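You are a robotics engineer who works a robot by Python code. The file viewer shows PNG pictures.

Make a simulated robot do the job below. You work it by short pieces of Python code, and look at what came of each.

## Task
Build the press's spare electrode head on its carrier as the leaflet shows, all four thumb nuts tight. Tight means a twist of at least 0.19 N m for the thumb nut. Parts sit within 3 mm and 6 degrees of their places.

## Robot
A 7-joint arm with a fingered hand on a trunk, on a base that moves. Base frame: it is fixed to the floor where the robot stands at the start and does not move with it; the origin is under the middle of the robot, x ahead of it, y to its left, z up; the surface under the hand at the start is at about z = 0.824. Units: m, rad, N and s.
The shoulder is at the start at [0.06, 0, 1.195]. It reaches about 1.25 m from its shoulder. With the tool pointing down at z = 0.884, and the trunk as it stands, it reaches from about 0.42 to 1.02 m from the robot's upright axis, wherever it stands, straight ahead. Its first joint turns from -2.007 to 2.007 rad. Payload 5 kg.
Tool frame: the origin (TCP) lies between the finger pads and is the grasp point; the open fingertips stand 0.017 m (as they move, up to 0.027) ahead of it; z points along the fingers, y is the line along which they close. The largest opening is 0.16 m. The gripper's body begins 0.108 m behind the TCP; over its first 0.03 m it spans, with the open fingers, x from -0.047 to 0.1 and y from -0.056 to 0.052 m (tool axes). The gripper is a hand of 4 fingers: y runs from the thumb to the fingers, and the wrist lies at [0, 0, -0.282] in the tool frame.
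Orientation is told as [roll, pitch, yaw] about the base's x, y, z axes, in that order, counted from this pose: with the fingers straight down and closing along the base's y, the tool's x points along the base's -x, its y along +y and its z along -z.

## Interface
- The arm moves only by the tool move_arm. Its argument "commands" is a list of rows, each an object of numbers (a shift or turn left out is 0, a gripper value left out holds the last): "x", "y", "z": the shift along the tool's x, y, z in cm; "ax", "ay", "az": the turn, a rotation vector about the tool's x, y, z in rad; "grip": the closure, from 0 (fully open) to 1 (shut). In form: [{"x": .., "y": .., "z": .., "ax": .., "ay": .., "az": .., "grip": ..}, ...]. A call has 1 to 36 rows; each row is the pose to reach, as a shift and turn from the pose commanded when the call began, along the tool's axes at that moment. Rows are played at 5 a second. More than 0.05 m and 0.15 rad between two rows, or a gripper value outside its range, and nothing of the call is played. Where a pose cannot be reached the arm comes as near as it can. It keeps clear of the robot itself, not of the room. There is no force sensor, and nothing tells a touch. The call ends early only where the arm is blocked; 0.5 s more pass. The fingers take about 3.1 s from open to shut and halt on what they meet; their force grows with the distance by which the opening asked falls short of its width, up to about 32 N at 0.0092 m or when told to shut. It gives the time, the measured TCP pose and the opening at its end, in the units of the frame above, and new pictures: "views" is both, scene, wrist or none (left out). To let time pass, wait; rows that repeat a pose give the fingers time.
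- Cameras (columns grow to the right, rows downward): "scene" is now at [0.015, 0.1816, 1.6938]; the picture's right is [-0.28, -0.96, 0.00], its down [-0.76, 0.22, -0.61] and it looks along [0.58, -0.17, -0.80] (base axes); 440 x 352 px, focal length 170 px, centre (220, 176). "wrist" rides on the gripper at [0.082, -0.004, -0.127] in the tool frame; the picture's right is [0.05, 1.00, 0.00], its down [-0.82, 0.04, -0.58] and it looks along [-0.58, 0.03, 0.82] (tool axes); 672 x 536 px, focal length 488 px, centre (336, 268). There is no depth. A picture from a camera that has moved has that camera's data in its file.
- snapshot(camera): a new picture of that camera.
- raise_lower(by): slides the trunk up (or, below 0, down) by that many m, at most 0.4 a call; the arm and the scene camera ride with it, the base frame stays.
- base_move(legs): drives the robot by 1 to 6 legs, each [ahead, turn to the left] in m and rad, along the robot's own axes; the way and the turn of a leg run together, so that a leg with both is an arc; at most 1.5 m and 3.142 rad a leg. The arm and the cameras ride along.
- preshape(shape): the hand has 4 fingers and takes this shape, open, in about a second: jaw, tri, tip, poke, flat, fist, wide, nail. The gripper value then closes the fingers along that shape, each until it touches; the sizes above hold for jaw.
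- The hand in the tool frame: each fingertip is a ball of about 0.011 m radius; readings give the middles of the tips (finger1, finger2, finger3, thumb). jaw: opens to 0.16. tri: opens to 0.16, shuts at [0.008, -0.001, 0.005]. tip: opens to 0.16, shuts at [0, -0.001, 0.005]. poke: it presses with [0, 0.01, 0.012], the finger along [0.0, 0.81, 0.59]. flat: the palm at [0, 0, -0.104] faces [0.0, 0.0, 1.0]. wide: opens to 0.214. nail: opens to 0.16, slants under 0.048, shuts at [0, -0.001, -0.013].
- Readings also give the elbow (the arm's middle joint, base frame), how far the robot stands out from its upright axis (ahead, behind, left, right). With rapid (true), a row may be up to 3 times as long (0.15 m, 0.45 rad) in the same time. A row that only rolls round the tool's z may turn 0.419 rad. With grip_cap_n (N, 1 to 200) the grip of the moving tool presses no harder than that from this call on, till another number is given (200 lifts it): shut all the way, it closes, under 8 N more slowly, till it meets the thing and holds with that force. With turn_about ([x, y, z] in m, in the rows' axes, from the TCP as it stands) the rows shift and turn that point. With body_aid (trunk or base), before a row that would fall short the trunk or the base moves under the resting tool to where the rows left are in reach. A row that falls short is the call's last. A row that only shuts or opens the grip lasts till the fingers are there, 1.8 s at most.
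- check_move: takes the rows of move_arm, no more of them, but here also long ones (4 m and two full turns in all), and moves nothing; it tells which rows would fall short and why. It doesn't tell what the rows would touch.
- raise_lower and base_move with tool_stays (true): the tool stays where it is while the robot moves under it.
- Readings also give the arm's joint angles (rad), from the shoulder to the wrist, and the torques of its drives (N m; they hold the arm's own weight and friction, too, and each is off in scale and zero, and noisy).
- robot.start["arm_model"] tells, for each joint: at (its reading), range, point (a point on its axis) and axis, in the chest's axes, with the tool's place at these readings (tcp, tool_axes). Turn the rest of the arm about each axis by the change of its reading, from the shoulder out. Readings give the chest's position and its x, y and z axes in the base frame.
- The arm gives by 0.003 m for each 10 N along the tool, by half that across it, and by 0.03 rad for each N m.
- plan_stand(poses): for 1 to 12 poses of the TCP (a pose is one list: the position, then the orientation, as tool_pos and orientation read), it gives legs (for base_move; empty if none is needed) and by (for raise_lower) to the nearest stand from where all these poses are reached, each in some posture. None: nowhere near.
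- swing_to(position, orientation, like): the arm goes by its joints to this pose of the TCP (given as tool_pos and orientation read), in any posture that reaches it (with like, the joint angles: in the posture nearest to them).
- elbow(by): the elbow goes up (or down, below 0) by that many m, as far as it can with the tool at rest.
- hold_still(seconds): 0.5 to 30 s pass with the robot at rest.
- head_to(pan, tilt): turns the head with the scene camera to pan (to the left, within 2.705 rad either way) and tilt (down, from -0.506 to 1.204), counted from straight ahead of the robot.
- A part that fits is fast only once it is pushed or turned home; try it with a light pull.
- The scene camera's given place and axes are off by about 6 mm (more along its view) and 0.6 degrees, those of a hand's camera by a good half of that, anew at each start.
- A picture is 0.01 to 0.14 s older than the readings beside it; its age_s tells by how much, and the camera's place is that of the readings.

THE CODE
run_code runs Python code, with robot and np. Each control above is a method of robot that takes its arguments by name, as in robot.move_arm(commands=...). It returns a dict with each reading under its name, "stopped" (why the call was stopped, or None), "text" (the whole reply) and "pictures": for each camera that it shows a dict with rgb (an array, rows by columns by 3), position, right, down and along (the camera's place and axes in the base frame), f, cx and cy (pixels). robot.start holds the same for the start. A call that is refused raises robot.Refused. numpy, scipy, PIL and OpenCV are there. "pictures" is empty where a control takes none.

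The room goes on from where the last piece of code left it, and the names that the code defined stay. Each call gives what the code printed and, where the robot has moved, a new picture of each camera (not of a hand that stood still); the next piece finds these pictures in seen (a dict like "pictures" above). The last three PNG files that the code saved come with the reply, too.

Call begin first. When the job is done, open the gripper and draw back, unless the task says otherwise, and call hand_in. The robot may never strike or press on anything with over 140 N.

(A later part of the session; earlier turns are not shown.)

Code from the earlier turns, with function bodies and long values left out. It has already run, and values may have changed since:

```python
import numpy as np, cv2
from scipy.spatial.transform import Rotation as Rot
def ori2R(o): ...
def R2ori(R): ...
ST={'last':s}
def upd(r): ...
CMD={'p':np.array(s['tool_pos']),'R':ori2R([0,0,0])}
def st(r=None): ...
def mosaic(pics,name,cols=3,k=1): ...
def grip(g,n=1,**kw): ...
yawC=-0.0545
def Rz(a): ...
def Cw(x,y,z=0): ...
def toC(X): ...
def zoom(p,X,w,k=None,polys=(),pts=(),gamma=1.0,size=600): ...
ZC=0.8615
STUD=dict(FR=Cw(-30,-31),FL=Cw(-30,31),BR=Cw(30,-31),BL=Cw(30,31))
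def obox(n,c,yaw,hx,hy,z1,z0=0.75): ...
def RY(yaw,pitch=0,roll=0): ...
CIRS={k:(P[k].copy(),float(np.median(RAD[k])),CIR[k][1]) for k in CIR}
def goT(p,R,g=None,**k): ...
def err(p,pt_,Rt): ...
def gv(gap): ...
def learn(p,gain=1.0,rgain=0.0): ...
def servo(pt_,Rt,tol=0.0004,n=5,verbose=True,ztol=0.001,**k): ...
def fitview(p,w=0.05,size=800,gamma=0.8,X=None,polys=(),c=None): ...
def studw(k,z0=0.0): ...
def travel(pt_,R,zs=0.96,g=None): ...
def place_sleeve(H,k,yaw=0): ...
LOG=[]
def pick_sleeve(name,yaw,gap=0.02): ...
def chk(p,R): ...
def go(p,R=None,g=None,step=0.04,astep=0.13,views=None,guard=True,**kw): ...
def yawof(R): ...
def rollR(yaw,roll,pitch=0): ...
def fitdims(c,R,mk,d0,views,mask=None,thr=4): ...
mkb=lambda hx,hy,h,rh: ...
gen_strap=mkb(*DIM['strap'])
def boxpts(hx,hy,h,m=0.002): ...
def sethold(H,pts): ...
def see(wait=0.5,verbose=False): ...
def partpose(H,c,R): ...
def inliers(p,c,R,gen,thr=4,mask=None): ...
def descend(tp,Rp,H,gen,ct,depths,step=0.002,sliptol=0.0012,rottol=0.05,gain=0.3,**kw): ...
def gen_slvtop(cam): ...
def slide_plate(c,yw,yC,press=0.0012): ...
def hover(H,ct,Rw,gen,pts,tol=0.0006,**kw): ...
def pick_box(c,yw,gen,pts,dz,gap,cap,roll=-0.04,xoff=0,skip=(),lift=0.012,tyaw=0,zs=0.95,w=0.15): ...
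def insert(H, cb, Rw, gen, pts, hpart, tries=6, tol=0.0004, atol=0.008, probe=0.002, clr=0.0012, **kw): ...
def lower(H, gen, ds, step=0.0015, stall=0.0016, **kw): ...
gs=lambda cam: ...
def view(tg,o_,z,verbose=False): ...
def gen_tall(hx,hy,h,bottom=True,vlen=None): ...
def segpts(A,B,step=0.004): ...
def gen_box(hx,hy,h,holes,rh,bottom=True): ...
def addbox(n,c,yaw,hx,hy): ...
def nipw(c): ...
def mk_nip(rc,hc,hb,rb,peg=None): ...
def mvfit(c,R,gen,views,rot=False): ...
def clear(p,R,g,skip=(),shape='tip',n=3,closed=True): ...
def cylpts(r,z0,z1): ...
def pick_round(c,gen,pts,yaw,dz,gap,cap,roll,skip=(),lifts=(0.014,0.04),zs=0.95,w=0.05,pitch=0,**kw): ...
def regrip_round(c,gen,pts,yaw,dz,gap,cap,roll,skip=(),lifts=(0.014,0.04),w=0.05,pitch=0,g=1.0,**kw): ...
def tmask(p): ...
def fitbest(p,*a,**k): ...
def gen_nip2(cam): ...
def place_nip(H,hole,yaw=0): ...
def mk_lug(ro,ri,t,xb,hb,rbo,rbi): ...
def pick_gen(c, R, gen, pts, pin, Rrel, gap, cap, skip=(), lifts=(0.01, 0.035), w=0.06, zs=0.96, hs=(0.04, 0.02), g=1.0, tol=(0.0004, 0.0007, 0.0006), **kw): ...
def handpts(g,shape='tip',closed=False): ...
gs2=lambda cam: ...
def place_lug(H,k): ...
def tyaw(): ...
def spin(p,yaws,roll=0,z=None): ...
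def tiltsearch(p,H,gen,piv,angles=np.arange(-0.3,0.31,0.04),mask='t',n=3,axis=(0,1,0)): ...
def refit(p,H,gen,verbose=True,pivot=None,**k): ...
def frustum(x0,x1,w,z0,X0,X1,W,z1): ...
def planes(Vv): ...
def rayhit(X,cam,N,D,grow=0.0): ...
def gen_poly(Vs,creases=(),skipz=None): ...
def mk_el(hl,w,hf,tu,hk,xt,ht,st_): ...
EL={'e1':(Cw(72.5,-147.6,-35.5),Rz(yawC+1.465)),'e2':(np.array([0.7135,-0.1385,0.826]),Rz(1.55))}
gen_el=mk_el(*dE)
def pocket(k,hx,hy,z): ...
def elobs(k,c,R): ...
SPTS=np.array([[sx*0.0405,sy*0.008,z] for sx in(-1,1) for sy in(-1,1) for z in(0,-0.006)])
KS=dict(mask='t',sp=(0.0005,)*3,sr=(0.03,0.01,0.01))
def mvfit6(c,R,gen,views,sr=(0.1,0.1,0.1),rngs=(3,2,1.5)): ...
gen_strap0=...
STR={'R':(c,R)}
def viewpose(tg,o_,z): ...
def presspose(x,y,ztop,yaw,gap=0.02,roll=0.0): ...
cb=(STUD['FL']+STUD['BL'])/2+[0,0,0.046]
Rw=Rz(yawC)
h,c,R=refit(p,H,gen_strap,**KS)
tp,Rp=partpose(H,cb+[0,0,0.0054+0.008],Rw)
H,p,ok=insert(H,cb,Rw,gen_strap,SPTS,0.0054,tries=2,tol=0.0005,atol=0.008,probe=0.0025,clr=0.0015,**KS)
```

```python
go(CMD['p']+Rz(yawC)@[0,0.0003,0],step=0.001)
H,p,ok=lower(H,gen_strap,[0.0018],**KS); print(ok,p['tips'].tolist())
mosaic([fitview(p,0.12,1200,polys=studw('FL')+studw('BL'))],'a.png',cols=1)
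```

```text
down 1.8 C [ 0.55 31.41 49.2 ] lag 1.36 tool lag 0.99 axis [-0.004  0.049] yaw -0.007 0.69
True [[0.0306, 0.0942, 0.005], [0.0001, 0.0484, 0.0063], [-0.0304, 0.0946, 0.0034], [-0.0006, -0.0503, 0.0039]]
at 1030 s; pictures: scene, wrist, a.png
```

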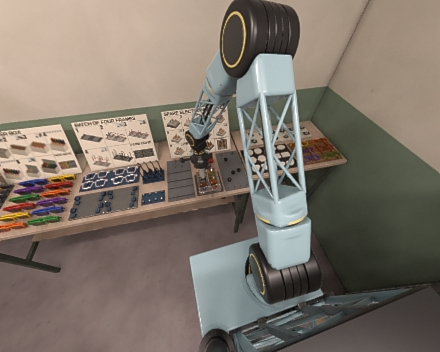

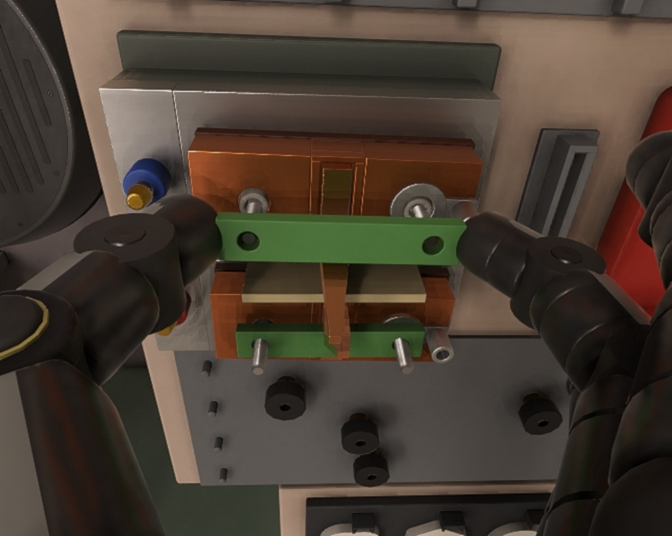

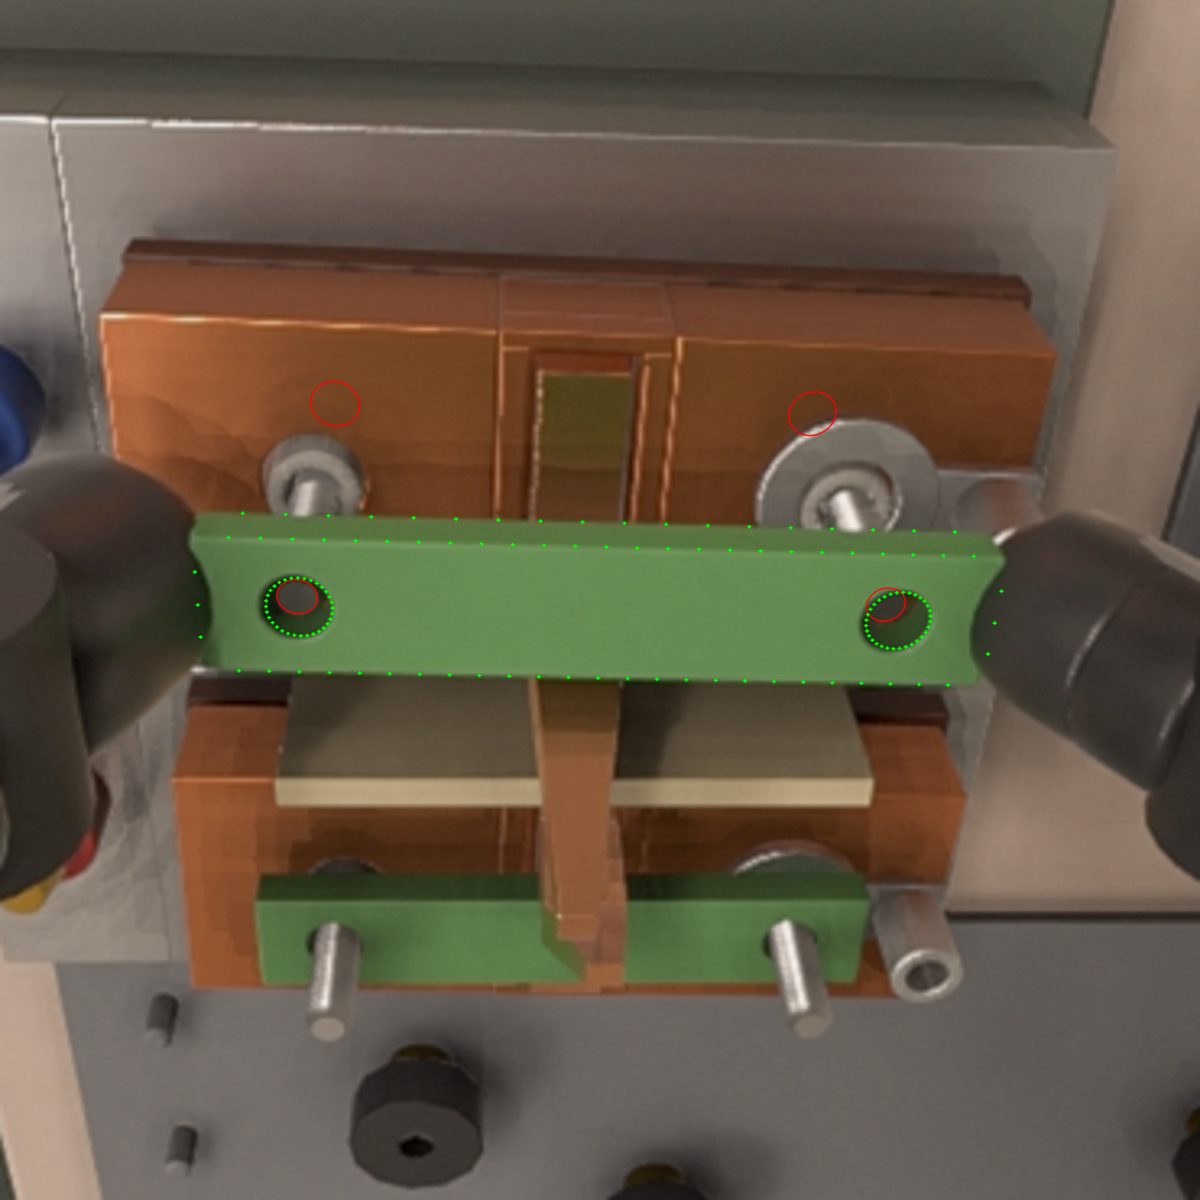

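```python
go(CMD['p']+Rz(yawC)@[-0.0006,-0.0004,-0.0002],step=0.001); p=see(); H,c,R=refit(p,H,gen_strap,**KS); ims=[fitview(p,0.12,900,polys=studw('FL')+studw('BL'))]
assert toC(c)[2]<49.7 and abs(toC(c)[0])<0.9 and abs(toC(c)[1]-31)<0.9
grip(gv(0.098),3); sethold(None,None); p=see(1.0); print(p['gap'],p['tips'].tolist())
c,R=fitbest(p,Cw(0,31,31),Rw,gen_strap0,mask='t',sp=(0.0005,0.0005,0.002),sr=(0.03,0.05,0.01),verbose=True)
mosaic(ims+[fitview(p,0.12,900,polys=studw('FL')+studw('BL'))],'a.png',cols=2)
```

```text
score 0.69 C [ 0.29 31.18 49.11] axis [-0.005  0.011] yaw -0.009
0.0944 [[0.0306, 0.0942, 0.005], [-0.0004, 0.0494, 0.0057], [-0.0304, 0.0946, 0.0034], [-0.0001, -0.0449, 0.0031]]
  score 0.9 C [-0.26 30.97 32.27] axis [-0.06   0.016] yaw -0.006
at 1034 s; pictures: scene, wrist, a.png
```

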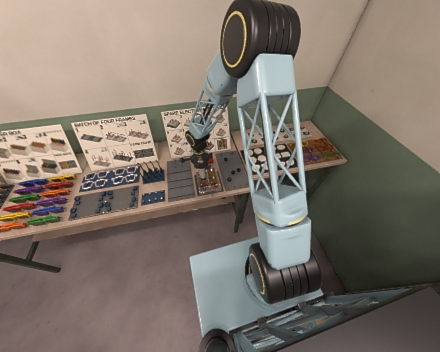

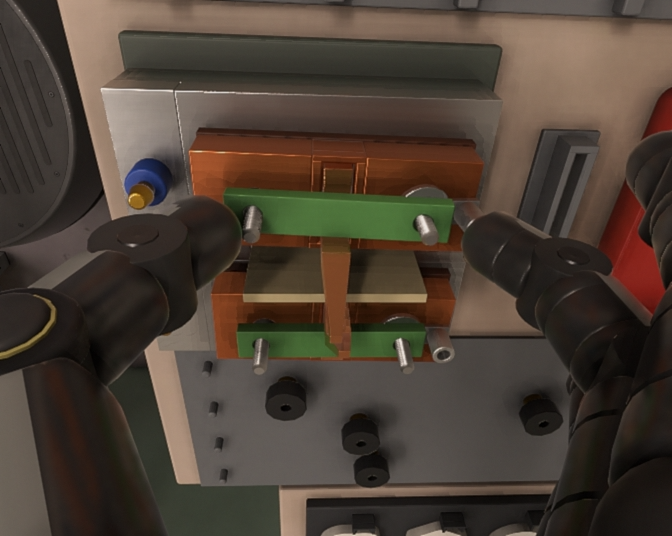

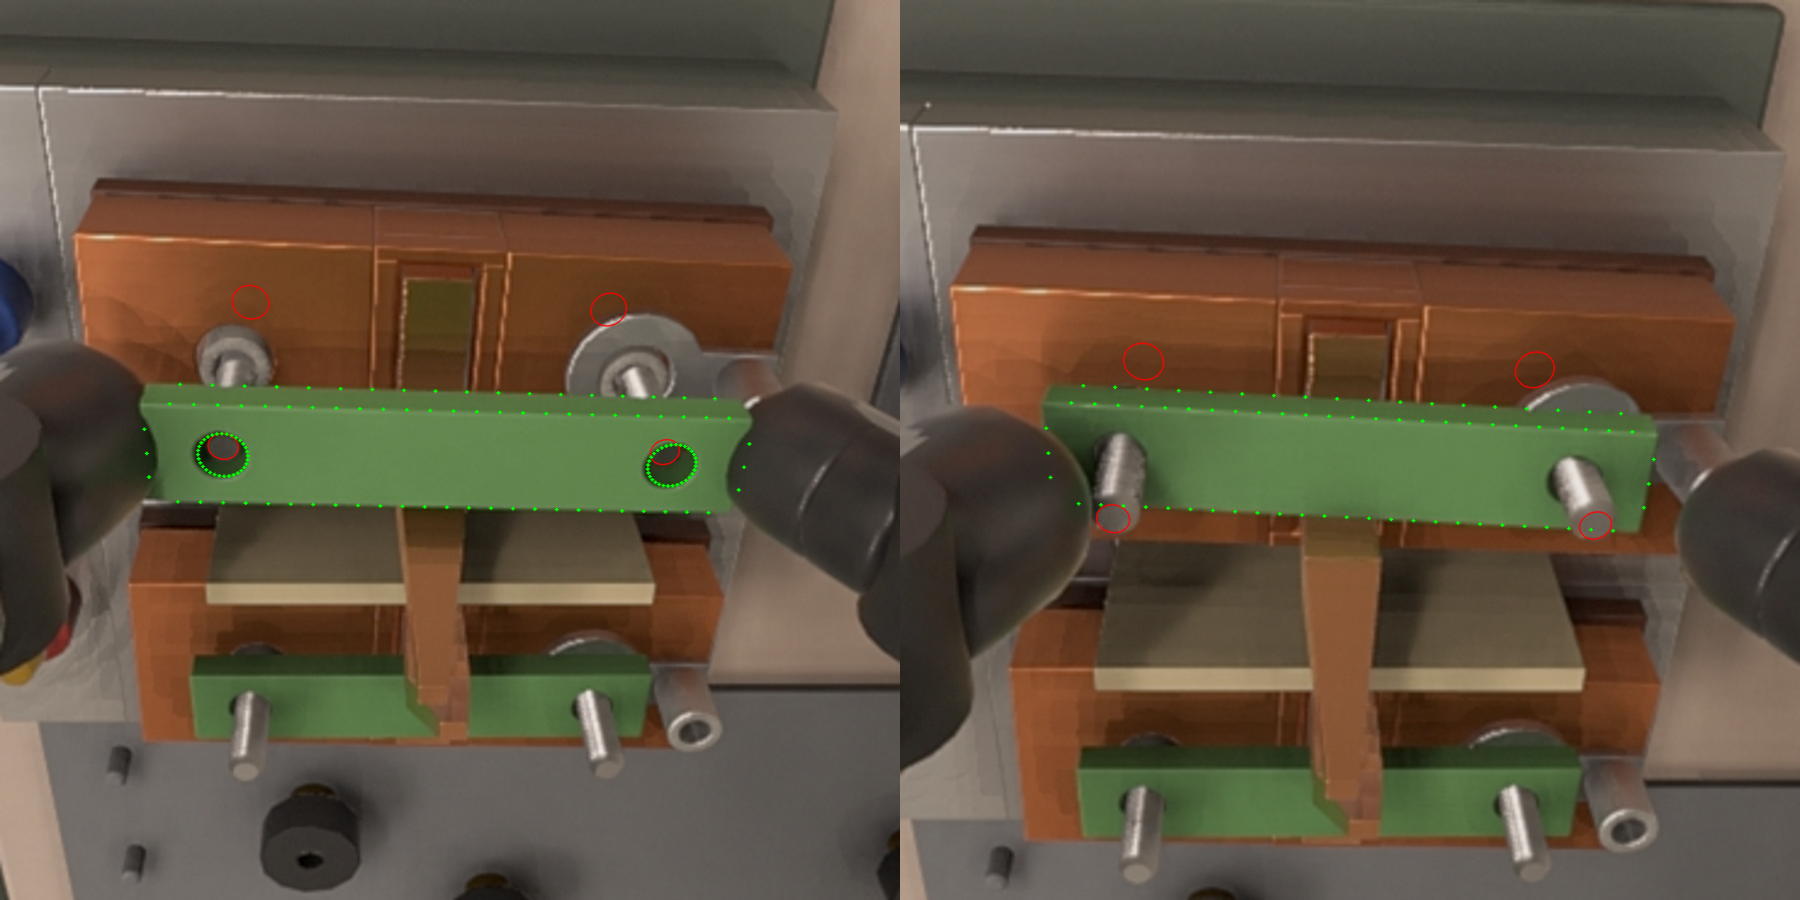

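```python
grip(gv(0.125),3); p=see(); print(p['gap'],p['tips'].tolist())
go(CMD['p']+[0,0,0.02],step=0.005); go(np.r_[CMD['p'][:2],0.975],step=0.015)
r=upd(robot.preshape(shape='tip')); print(r['finger_gap'],r['fingertips']); grip(gv(0.09),2); print(ST['last']['finger_gap'],ST['last']['fingertips']); st()
obox('strL',Cw(0,31,0),yawC,0.04,0.0075,ZC+0.031)
STR['L']=(c,R)
t,R_=presspose(14.0,34.5,31.5,0,gap=0.09); print(clear(t,R_,0.09,skip=('strL',),n=4,closed=False))
```

```text
0.1238 [[0.0297, 0.1254, -0.0155], [0.0007, 0.0731, 0.006], [-0.03, 0.125, -0.0149], [0.0, -0.0739, 0.0031]]
0.1562 [[0.0297, 0.1254, -0.0155], [0.0006, 0.0898, 0.006], [-0.03, 0.125, -0.0149], [-0.001, -0.089, 0.0049]]
0.0914 [[0.0297, 0.1254, -0.0155], [0.0, 0.0552, 0.006], [-0.0299, 0.1199, -0.0114], [0.0003, -0.0592, 0.0034]]
t 1041.7 pos [0.6351, 0.1066, 0.9762] ori [0.033, 0.011, -1.633] gap 0.0914 q [0.101, 0.527, 0.347, 2.035, -0.311, 0.593, 0.52] cmd [0.6346 0.1087 0.975 ]
[(2.4, 'studBL', 'finger'), (5.1, 'elLu', 'finger'), (7.1, 'elL0', 'finger'), (7.8, 'lugL', 'finger')]
at 1042 s; pictures: scene, wrist
```

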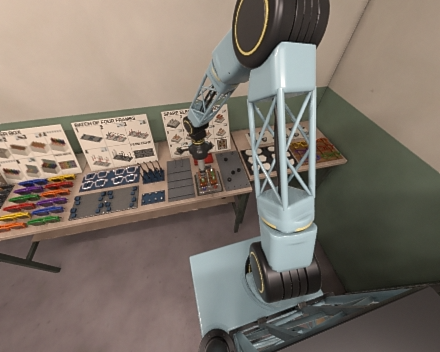

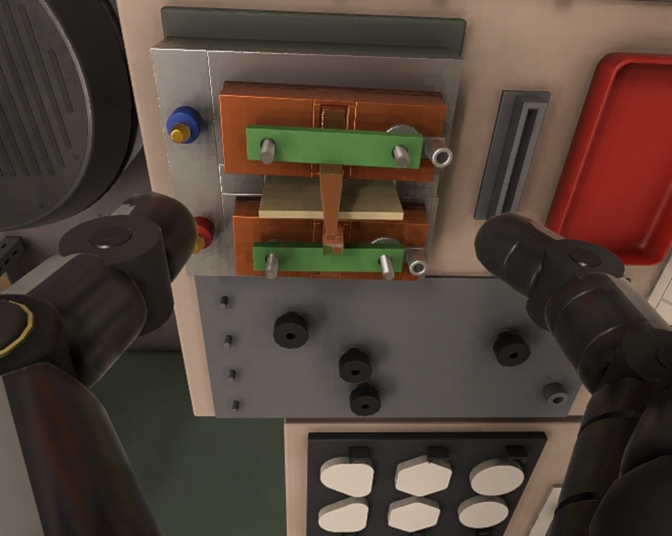

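```python
p=see(); c,R=fitbest(p,c,R,gen_strap0,mask='t',sp=(0.0005,0.0005,0.002),sr=(0.03,0.05,0.01),verbose=True)
goT(np.r_[t[:2],0.975],R_)
goT(t+[0,0,0.03],R_,step=0.015); p=see(); learn(p,1,1); print(p['tips'][1],p['gap'])
p=servo(t+[0,0,0.006],R_,step=0.006,tol=0.0006,n=3); print('finger',toC(p['pt']+p['Rt']@p['tips'][1]))
for d in (0.002,0.0):
    goT(t+[0,0,d],R_,step=0.0015); p=see(); print('finger',toC(p['pt']+p['Rt']@p['tips'][1]).round(2),p['tips'][1],(err(p,t+[0,0,d],R_)[0]*1000).round(2))
go(CMD['p']+[0,0,0.012],step=0.004); pA=see(); go(np.r_[CMD['p'][:2],0.975],step=0.015); grip(gv(0.11),1)
pB=view(Cw(0,10,30),[0,0.05,-1.6],0.97)
pC=view(Cw(0,0,30),[0,0.1,-0.05],0.965)
c,R,e=mvfit6(Cw(-0.2,31,31.2),Rw,gen_strap0,[pA,pB,pC]); print(toC(c),R[:,2],yawof(R)-yawC,e); STR['L']=(c,R)
ims=[]
for q in (pA,pB,pC): q['fit']=(c,R,gen_strap0); ims.append(fitview(q,0.11,640))
mosaic(ims,'a.png',cols=3)
c,R,e=mvfit6(*STR['R'],gen_strap0,[pA,pB,pC]); print(toC(c),R[:,2],yawof(R)-yawC,e)
```

```text
score 0.89 C [-0.2  31.24 32.56] axis [-0.061  0.009] yaw -0.004
[0.     0.0552 0.006 ] 0.0908
 servo 0 [-0.26 -0.52  0.11] [-1.2  0.7  1.3] sd [0.07 0.04 0.06]
finger [13.68960283 33.66267295 48.5392281 ]
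finger [13.72 33.66 44.89] [0.     0.0552 0.006 ] [-0.21 -0.54  0.24]
finger [13.84 33.8  44.85] [0.     0.0552 0.006 ] [-0.05 -0.44  1.89]
[-0.18339203 31.0342364  32.85585611] [-0.05440375  0.01225281  0.99844384] -0.0009263963035747169 0.10495600743063309
[ -0.53066645 -30.92741809  31.06631844] [-0.00310257 -0.00261009  0.99999178] 0.004988372412687514 0.10923590240901851
at 1062 s; pictures: scene, wrist, a.png
```

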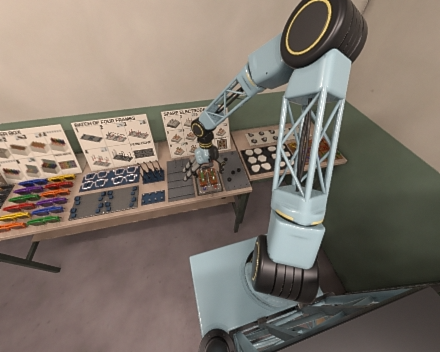

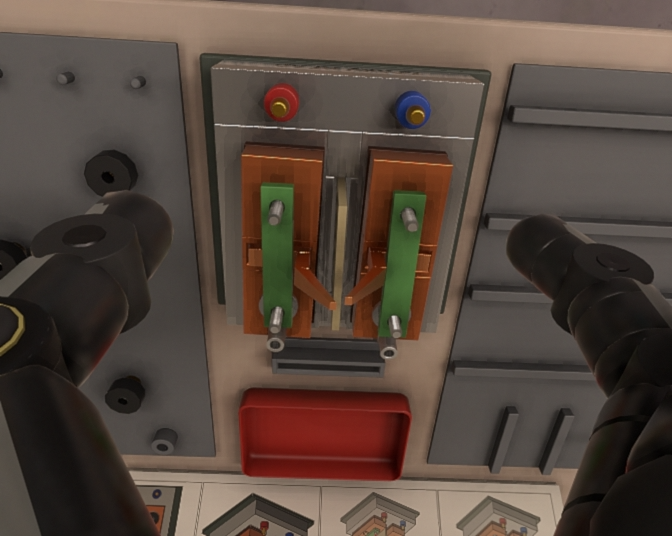

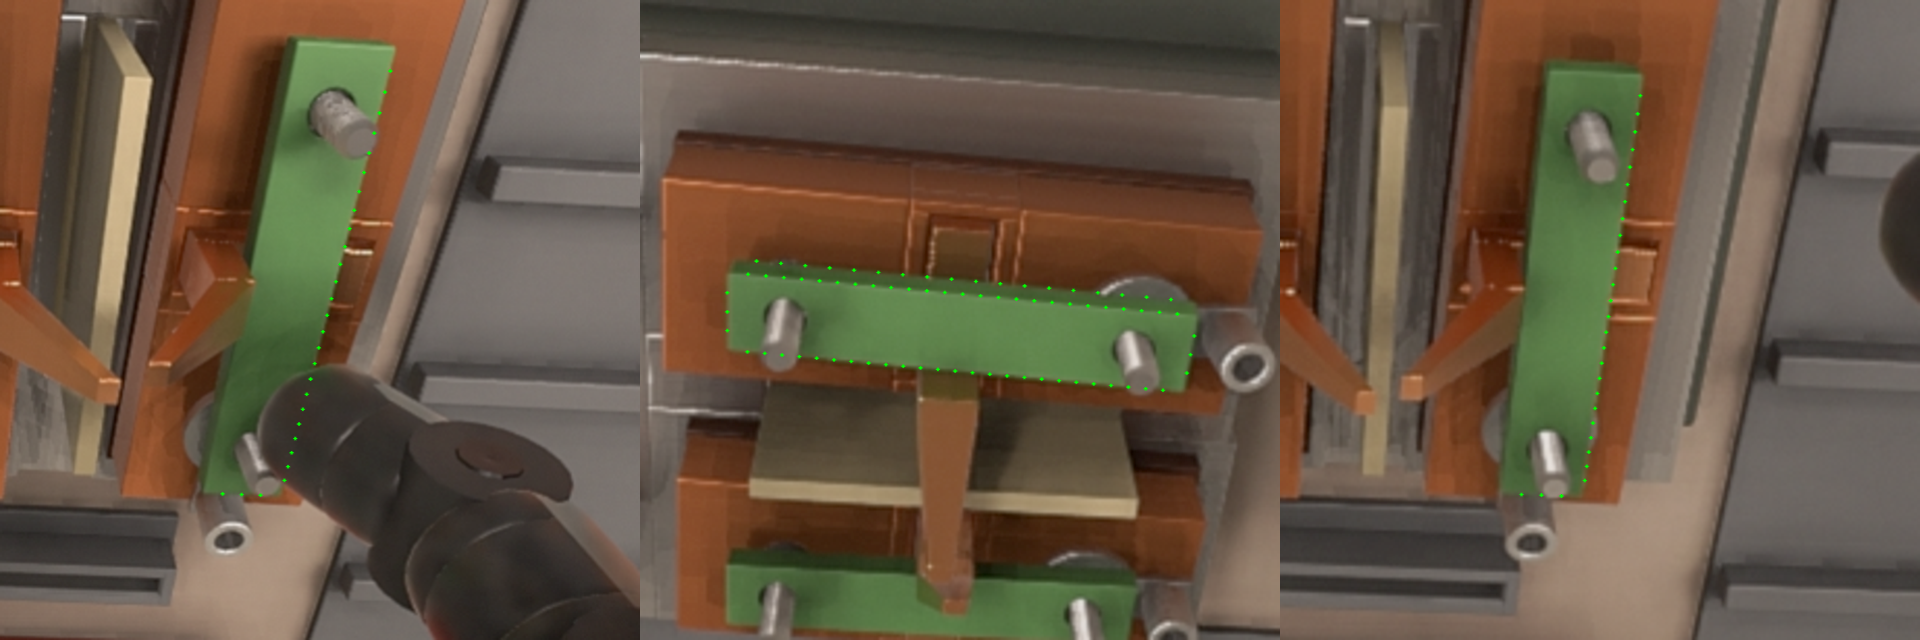

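```python
t,R_=presspose(14.5,34.0,31.5,0,gap=0.09)
goT(np.r_[t[:2],0.975],R_,g=gv(0.09))
goT(t+[0,0,0.03],R_,step=0.015); p=see(); learn(p,1,1); print(p['tips'][1],p['gap'])
p=servo(t+[0,0,0.006],R_,step=0.006,tol=0.0006,n=3); print('finger',toC(p['pt']+p['Rt']@p['tips'][1]))
for d in (0.0,-0.001,-0.002,-0.003):
    goT(t+[0,0,d],R_,step=0.002); p=see(); f=toC(p['pt']+p['Rt']@p['tips'][1]); print(d,'finger',f.round(2),p['tips'][1],(err(p,t+[0,0,d],R_)[0]*1000).round(2),p['rd']['joint torques'])
    if f[2]<42.6: break
pP=p
go(CMD['p']+[0,0,0.014],step=0.004); pA=see()
c,R=fitbest(pA,Cw(-0.2,31,31.2),Rw,gen_strap0,mask='t',sp=(0.0003,0.0003,0.002),sr=(0.01,0.05,0.005),verbose=True)
mosaic([zoom(pP,Cw(0,31,31),0.11,size=800)[0],fitview(pA,0.11,800)],'a.png',cols=2)
```

```text
[-0.0001  0.0549  0.0057] 0.0896
 servo 0 [-0.28  0.19  0.9 ] [1.  0.1 2. ] sd [0.07 0.04 0.06]
finger [14.19743358 33.57650416 49.7536248 ]
0.0 finger [14.57 34.24 44.23] [-0.0002  0.0554  0.0068] [0.   0.3  2.21] [-0.55, -36.22, 7.42, -6.39, -0.35, -0.11, -0.29]
-0.001 finger [14.44 34.54 44.96] [0.     0.0556 0.0057] [0.05 0.39 2.72] [-0.84, -35.43, 7.14, -6.17, -0.41, -0.14, -0.19]
-0.002 finger [14.41 34.66 44.69] [0.     0.0556 0.0057] [0.04 0.5  3.23] [-1.08, -34.45, 6.97, -5.31, -0.35, -0.18, -0.22]
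-0.003 finger [14.46 34.55 44.78] [0.     0.0556 0.0057] [0.1  0.36 4.05] [-1.2, -32.7, 6.65, -4.89, -0.44, -0.2, -0.23]
  score 0.88 C [-0.07 30.86 32.66] axis [-0.047  0.001] yaw -0.001
at 1072 s; pictures: scene, wrist, a.png
```

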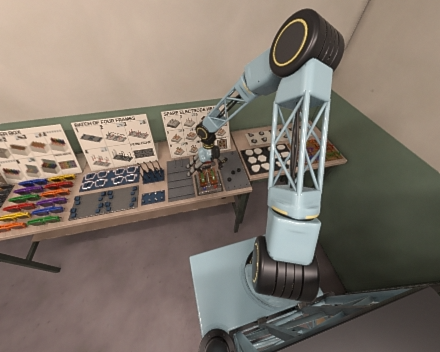

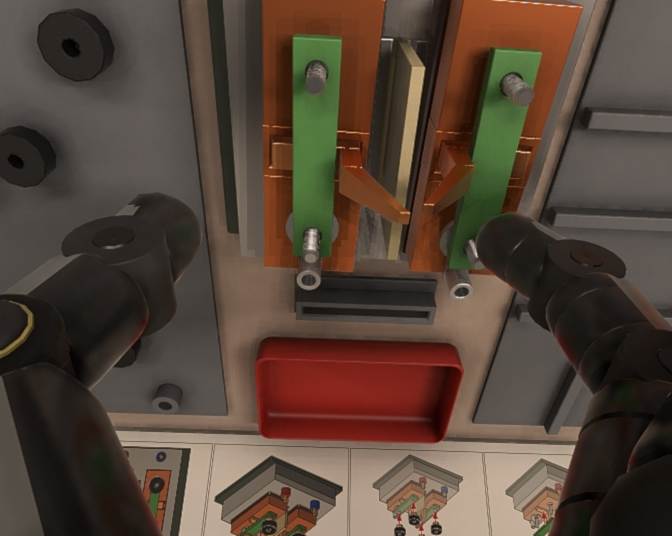

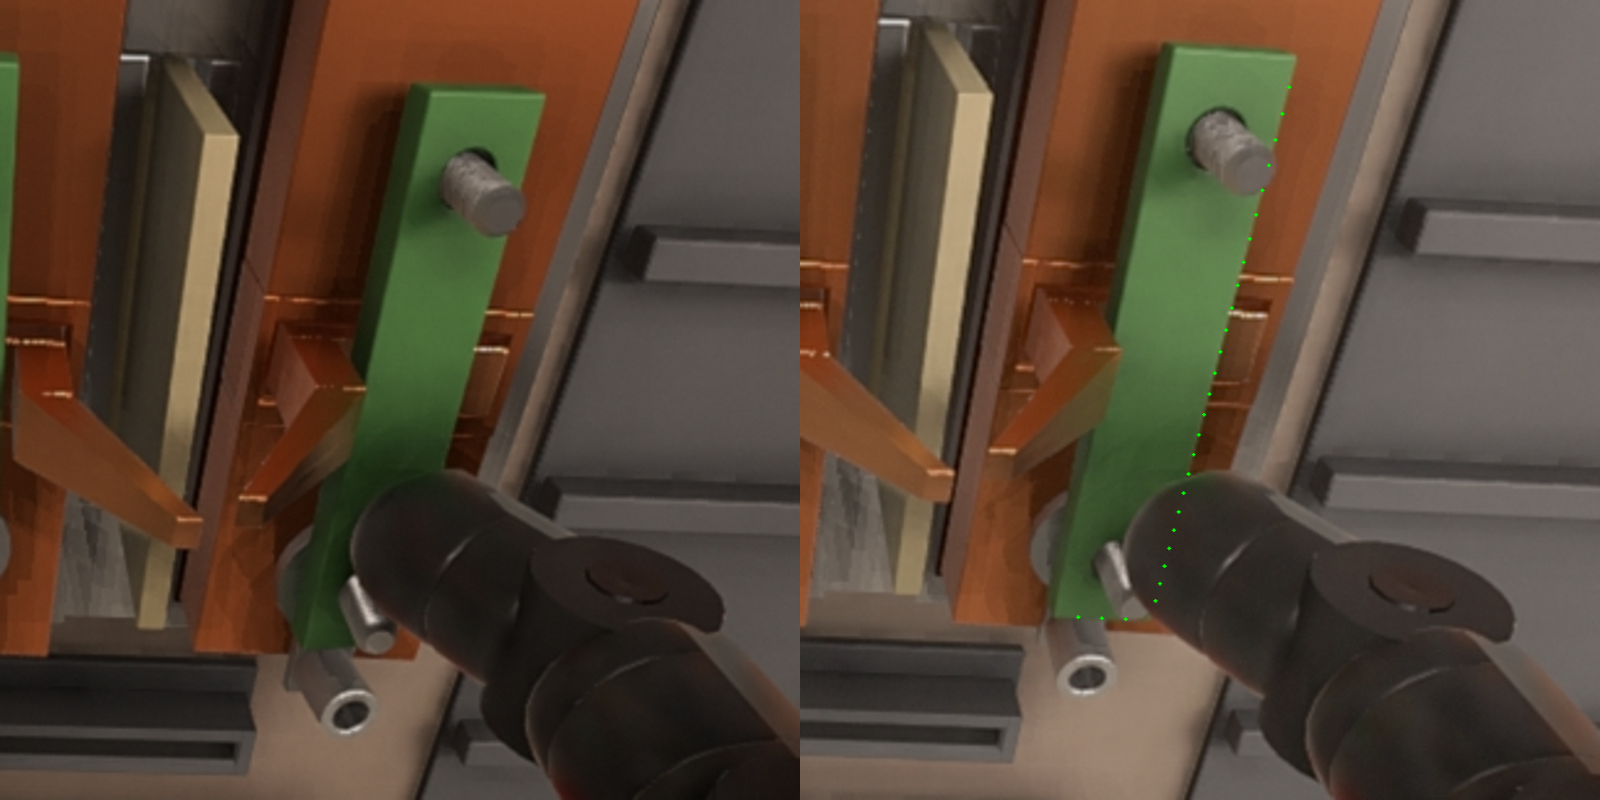

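```python
ims=[]
for q in (LOG[-6],pP,pA):
    print('finger',toC(q['pt']+q['Rt']@q['tips'][1]).round(2))
    c,R=fitbest(q,Cw(-0.2,31,32.7),STR['L'][1],gen_strap0,mask='t',sp=(0.0003,0.0003,0.002),sr=(0.03,0.05,0.005),verbose=True); a=fitview(q,0.1,640,c=Cw(5,28,35))
    c,R=fitbest(q,*EL['L'],gen_el,mask='t',sp=(0.001,0.001,0.0005),sr=(0.03,0.03,0.03),verbose=True); b=fitview(q,0.06,640,c=Cw(5,22,40))
    ims+=[a,b]
mosaic(ims[0::2]+ims[1::2],'a.png',cols=3)
```

```text
finger [14.2  33.58 49.75]
  score 0.77 C [-0.22 31.04 32.79] axis [-0.058  0.007] yaw -0.001
  score 0.43 C [-0.74 31.28 17.75] axis [-0.011 -0.007] yaw -1.583
finger [14.46 34.55 44.78]
  score 0.52 C [-0.28 31.49 33.33] axis [-0.021  0.153] yaw 0.004
  score 0.46 C [-0.53 31.43 17.43] axis [-0.01  -0.007] yaw -1.586
finger [14.61 34.22 55.01]
  score 0.91 C [-0.11 30.85 32.8 ] axis [-0.049  0.018] yaw -0.002
  score 0.39 C [-0.8  31.23 17.77] axis [-0.006 -0.006] yaw -1.59
at 1072 s; pictures: a.png
```

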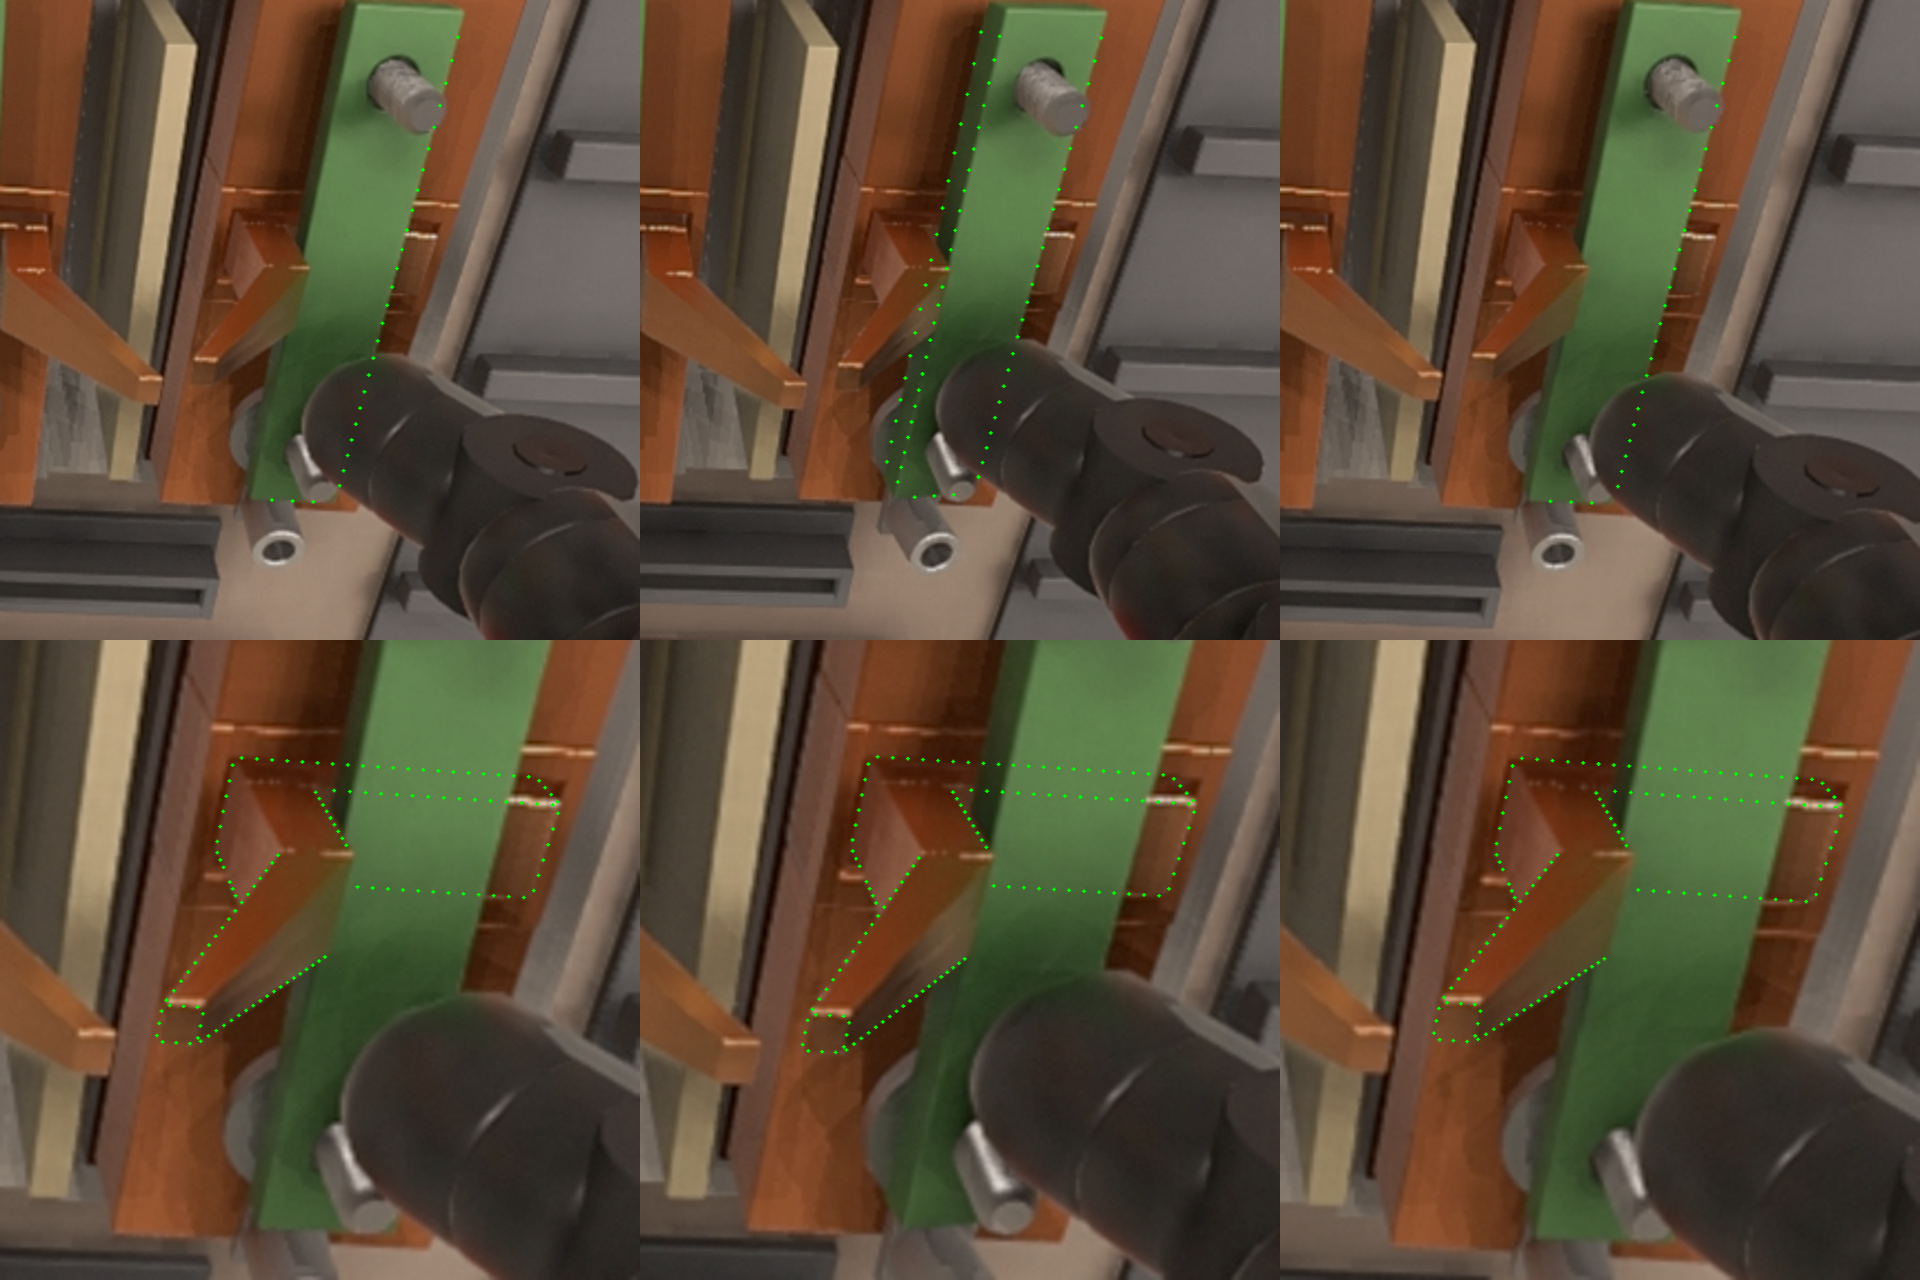

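```python
t,R_=presspose(14.0,30.5,33.5,0,gap=0.09); print(clear(t,R_,0.09,skip=('strL',),n=3,closed=False))
p=servo(t+[0,0,0.004],R_,step=0.004,tol=0.0006,n=3)
def strapstate(p,k='L'):
    y=31 if k=='L' else -31; best=None
    for z,tl in((32.7,-0.055),(31.0,0)):
        c,R=fitbest(p,Cw(-0.2,y,z),Rot.from_rotvec([0,tl,0]).as_matrix()@Rz(yawC),gen_strapA,mask='t',sp=(0.0004,0.0004,0.0006),sr=(0.08,0.02,0.005),verbose=False)
        if best is None or p['score']>best[0]: best=(p['score'],c,R)
    p['fit']=(best[1],best[2],gen_strapA); return best
def gen_strapA(cam):
    G={}; hx,hy=0.0399,0.00748
    for n,(a,b) in dict(F=((-hx,-hy),(-hx,hy)),B=((hx,-hy),(hx,hy)),R=((-hx,-hy),(hx,-hy)),L=((-hx,hy),(hx,hy))).items():
        A,B=np.r_[a,0.],np.r_[b,0.]; d=(B-A)/np.linalg.norm(B-A); G['t'+n]=segpts(A+d*0.001,B-d*0.001,0.002)
    for k,v in gen_strap(cam).items():
        if k[0]=='b': G[k]=v
    return G
ims=[]
for dx,dy,dz in((0,0,-1.2),(0,-1.2,-1.5),(1.0,-0.5,-1.5),(0,1.2,-1.5),(-1.2,0,-1.5)):
    goT(t+Rz(yawC)@[dx/1e3,dy/1e3,dz/1e3],R_,step=0.0015); p=see(); f=toC(p['pt']+p['Rt']@p['tips'][1]); s,c,R=strapstate(p)
    print((dx,dy,dz),'finger',f.round(2),'strap',toC(c).round(2),R[:2,2].round(3),round(s,2)); ims.append(fitview(p,0.11,640,c=Cw(0,31,32)))
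    if toC(c)[2]<31.6: break
mosaic(ims,'a.png',cols=3)
```

```text
[(2.0, 'studBL', 'finger'), (2.7, 'elLu', 'finger'), (4.0, 'elL0', 'finger')]
 servo 0 [0.14 0.56 1.56] [ 0.3 -0.   1.4] sd [0.07 0.04 0.06]
 servo 1 [ 0.1  -0.43  0.24] [0.6 0.1 1.5] sd [0.07 0.04 0.06]
(0, 0, -1.2) finger [14.1  30.29 45.29] strap [-0.6  31.24 32.88] [-0.03   0.058] 0.66
(0, -1.2, -1.5) finger [14.33 29.48 44.29] strap [-0.57 31.1  32.78] [-0.029  0.05 ] 0.65
(1.0, -0.5, -1.5) finger [14.26 30.4  45.47] strap [-0.49 31.14 32.96] [-0.028  0.058] 0.67
(0, 1.2, -1.5) finger [13.17 30.98 44.79] strap [-0.67 31.7  32.65] [-0.033  0.07 ] 0.65
(-1.2, 0, -1.5) finger [13.61 30.58 44.43] strap [-0.95 31.69 32.75] [-0.034  0.07 ] 0.63
at 1080 s; pictures: scene, wrist, a.png
```

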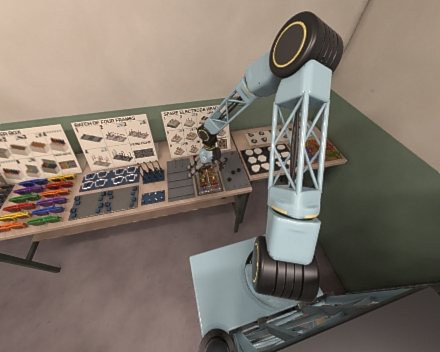

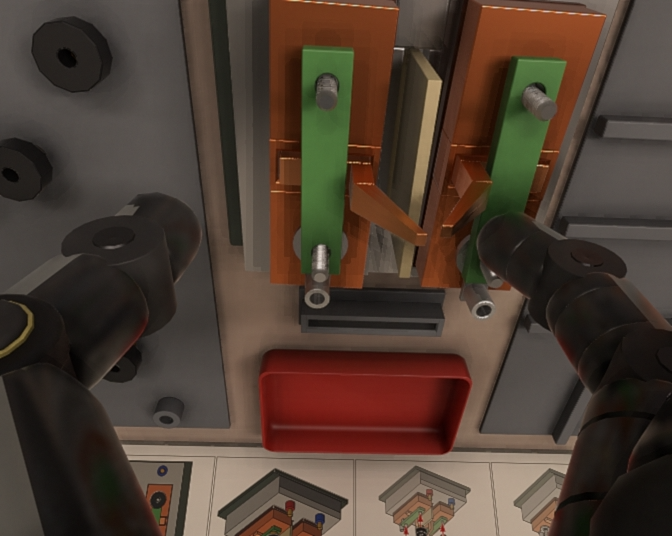

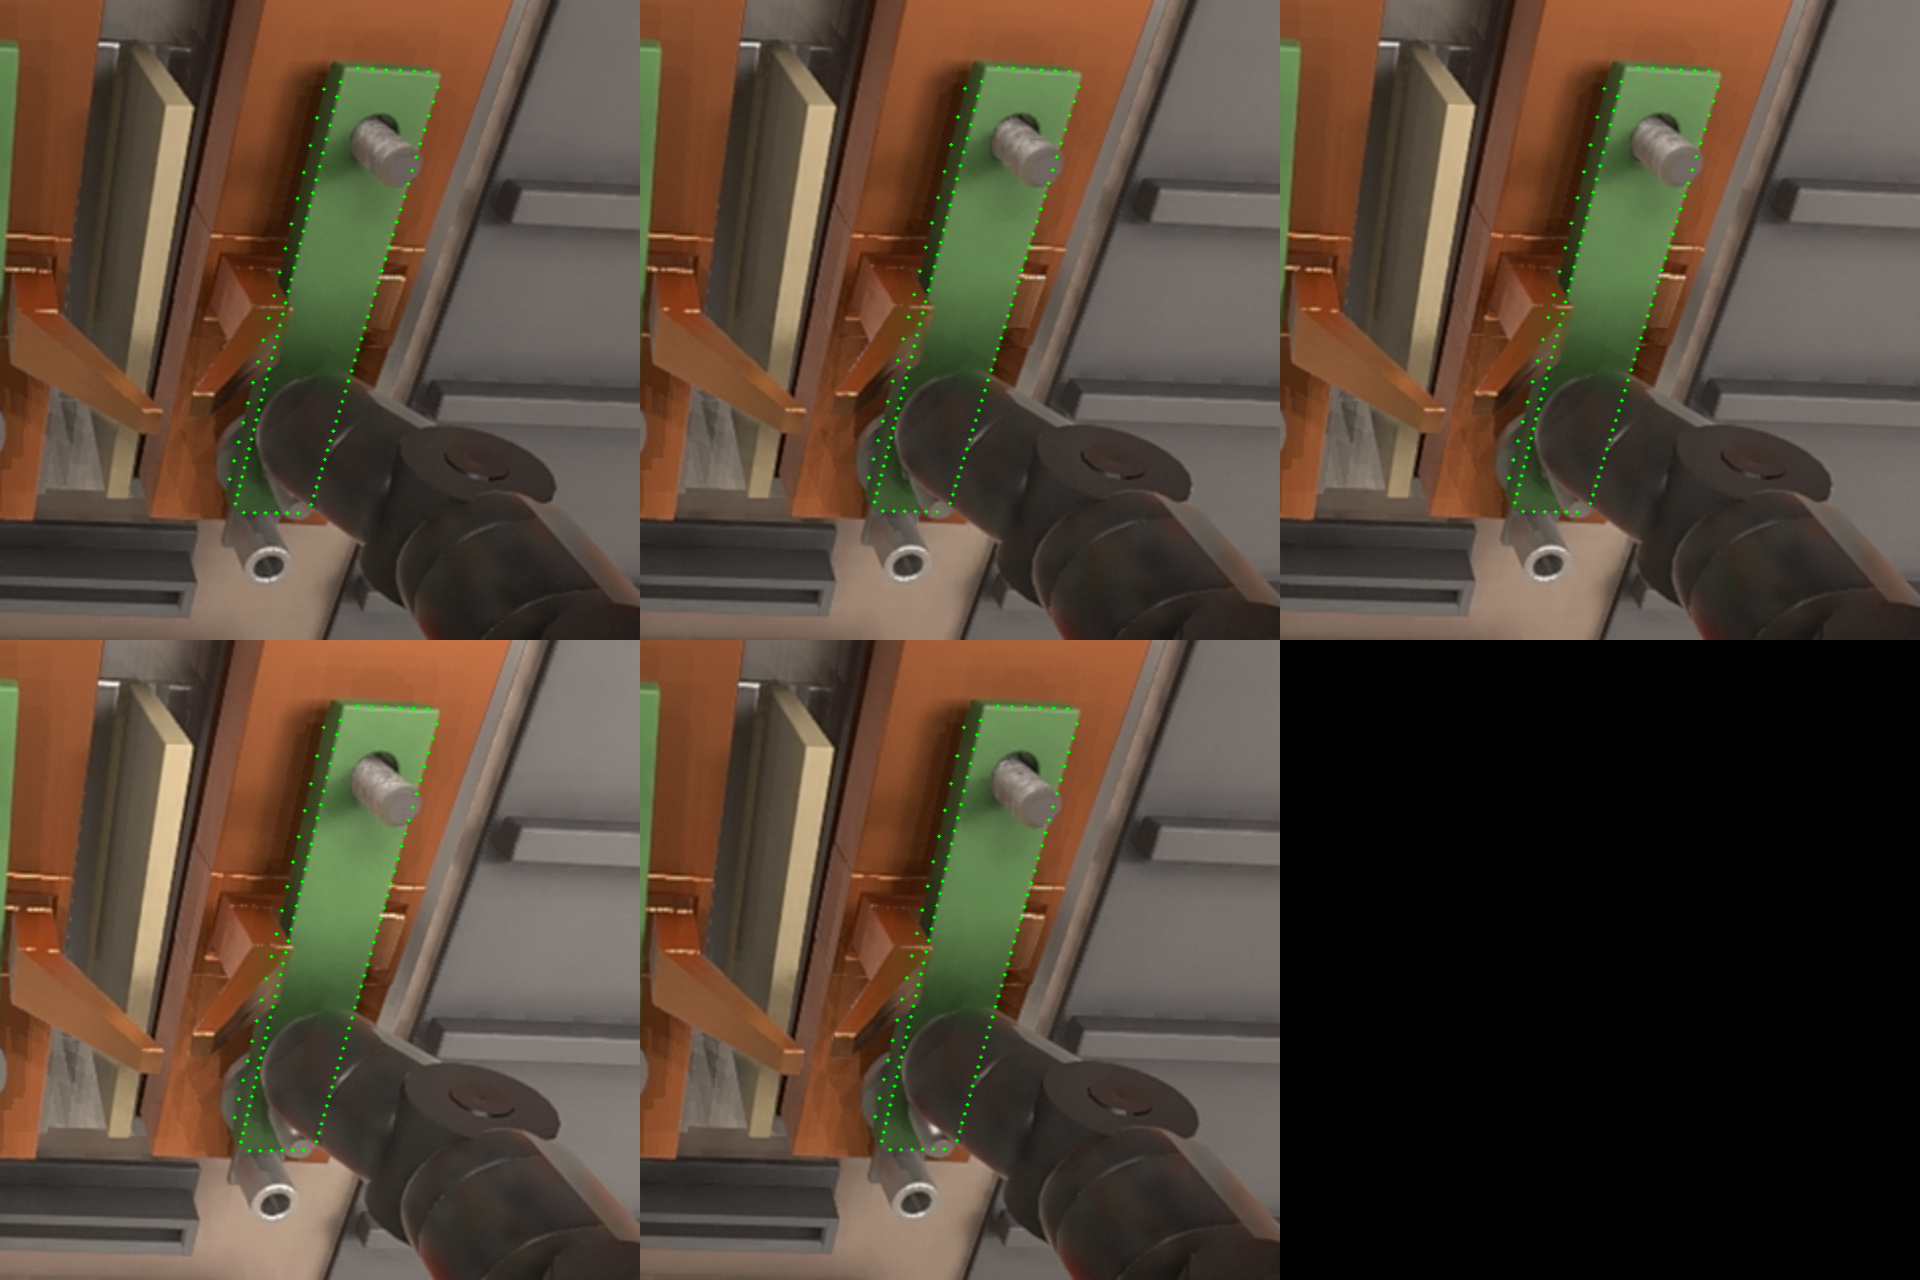

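```python
go(CMD['p']+[0,0,0.014],step=0.004); go(np.r_[CMD['p'][:2],0.975],step=0.015); grip(gv(0.11),1)
R_=ori2R([0,-0.75,-1.62]); t=Cw(-3,80,33); print(clear(t,R_,0.11,n=4,closed=False))
go(np.r_[Cw(-3,90,0)[:2],0.975],RY(-1.62)); print(chk(t,R_)[:200])
go(np.r_[t[:2]+[0,0.01],0.97],R_,step=0.03,astep=0.12); go(t,R_,step=0.015); pL=see(); print(ST['last']['elbow'],toC(pL['position']))
mosaic([zoom(pL,Cw(0,38,27),0.11,size=1800,gamma=0.7)[0][500:1300][::-1,::-1]],'a.png',cols=1)
```

```text
[(19.3, 'carrier', 'thumb'), (19.9, 'blL', 'finger'), (24.2, 'plL', 'finger'), (29.5, 'nipLt', 'thumb')]
every row is in reach
fingertips at the last pose, as now bent (base frame): [[0.762, 0.184, 0.887], [0.701, 0.15, 0.891], [0.759, 0.14, 0.927], [0.569, 0.159, 0.893]]
[0.4174, 0.201, 1.4788] [-10.59975352 232.70964568  74.74383155]
at 1094 s; pictures: scene, wrist, a.png
```

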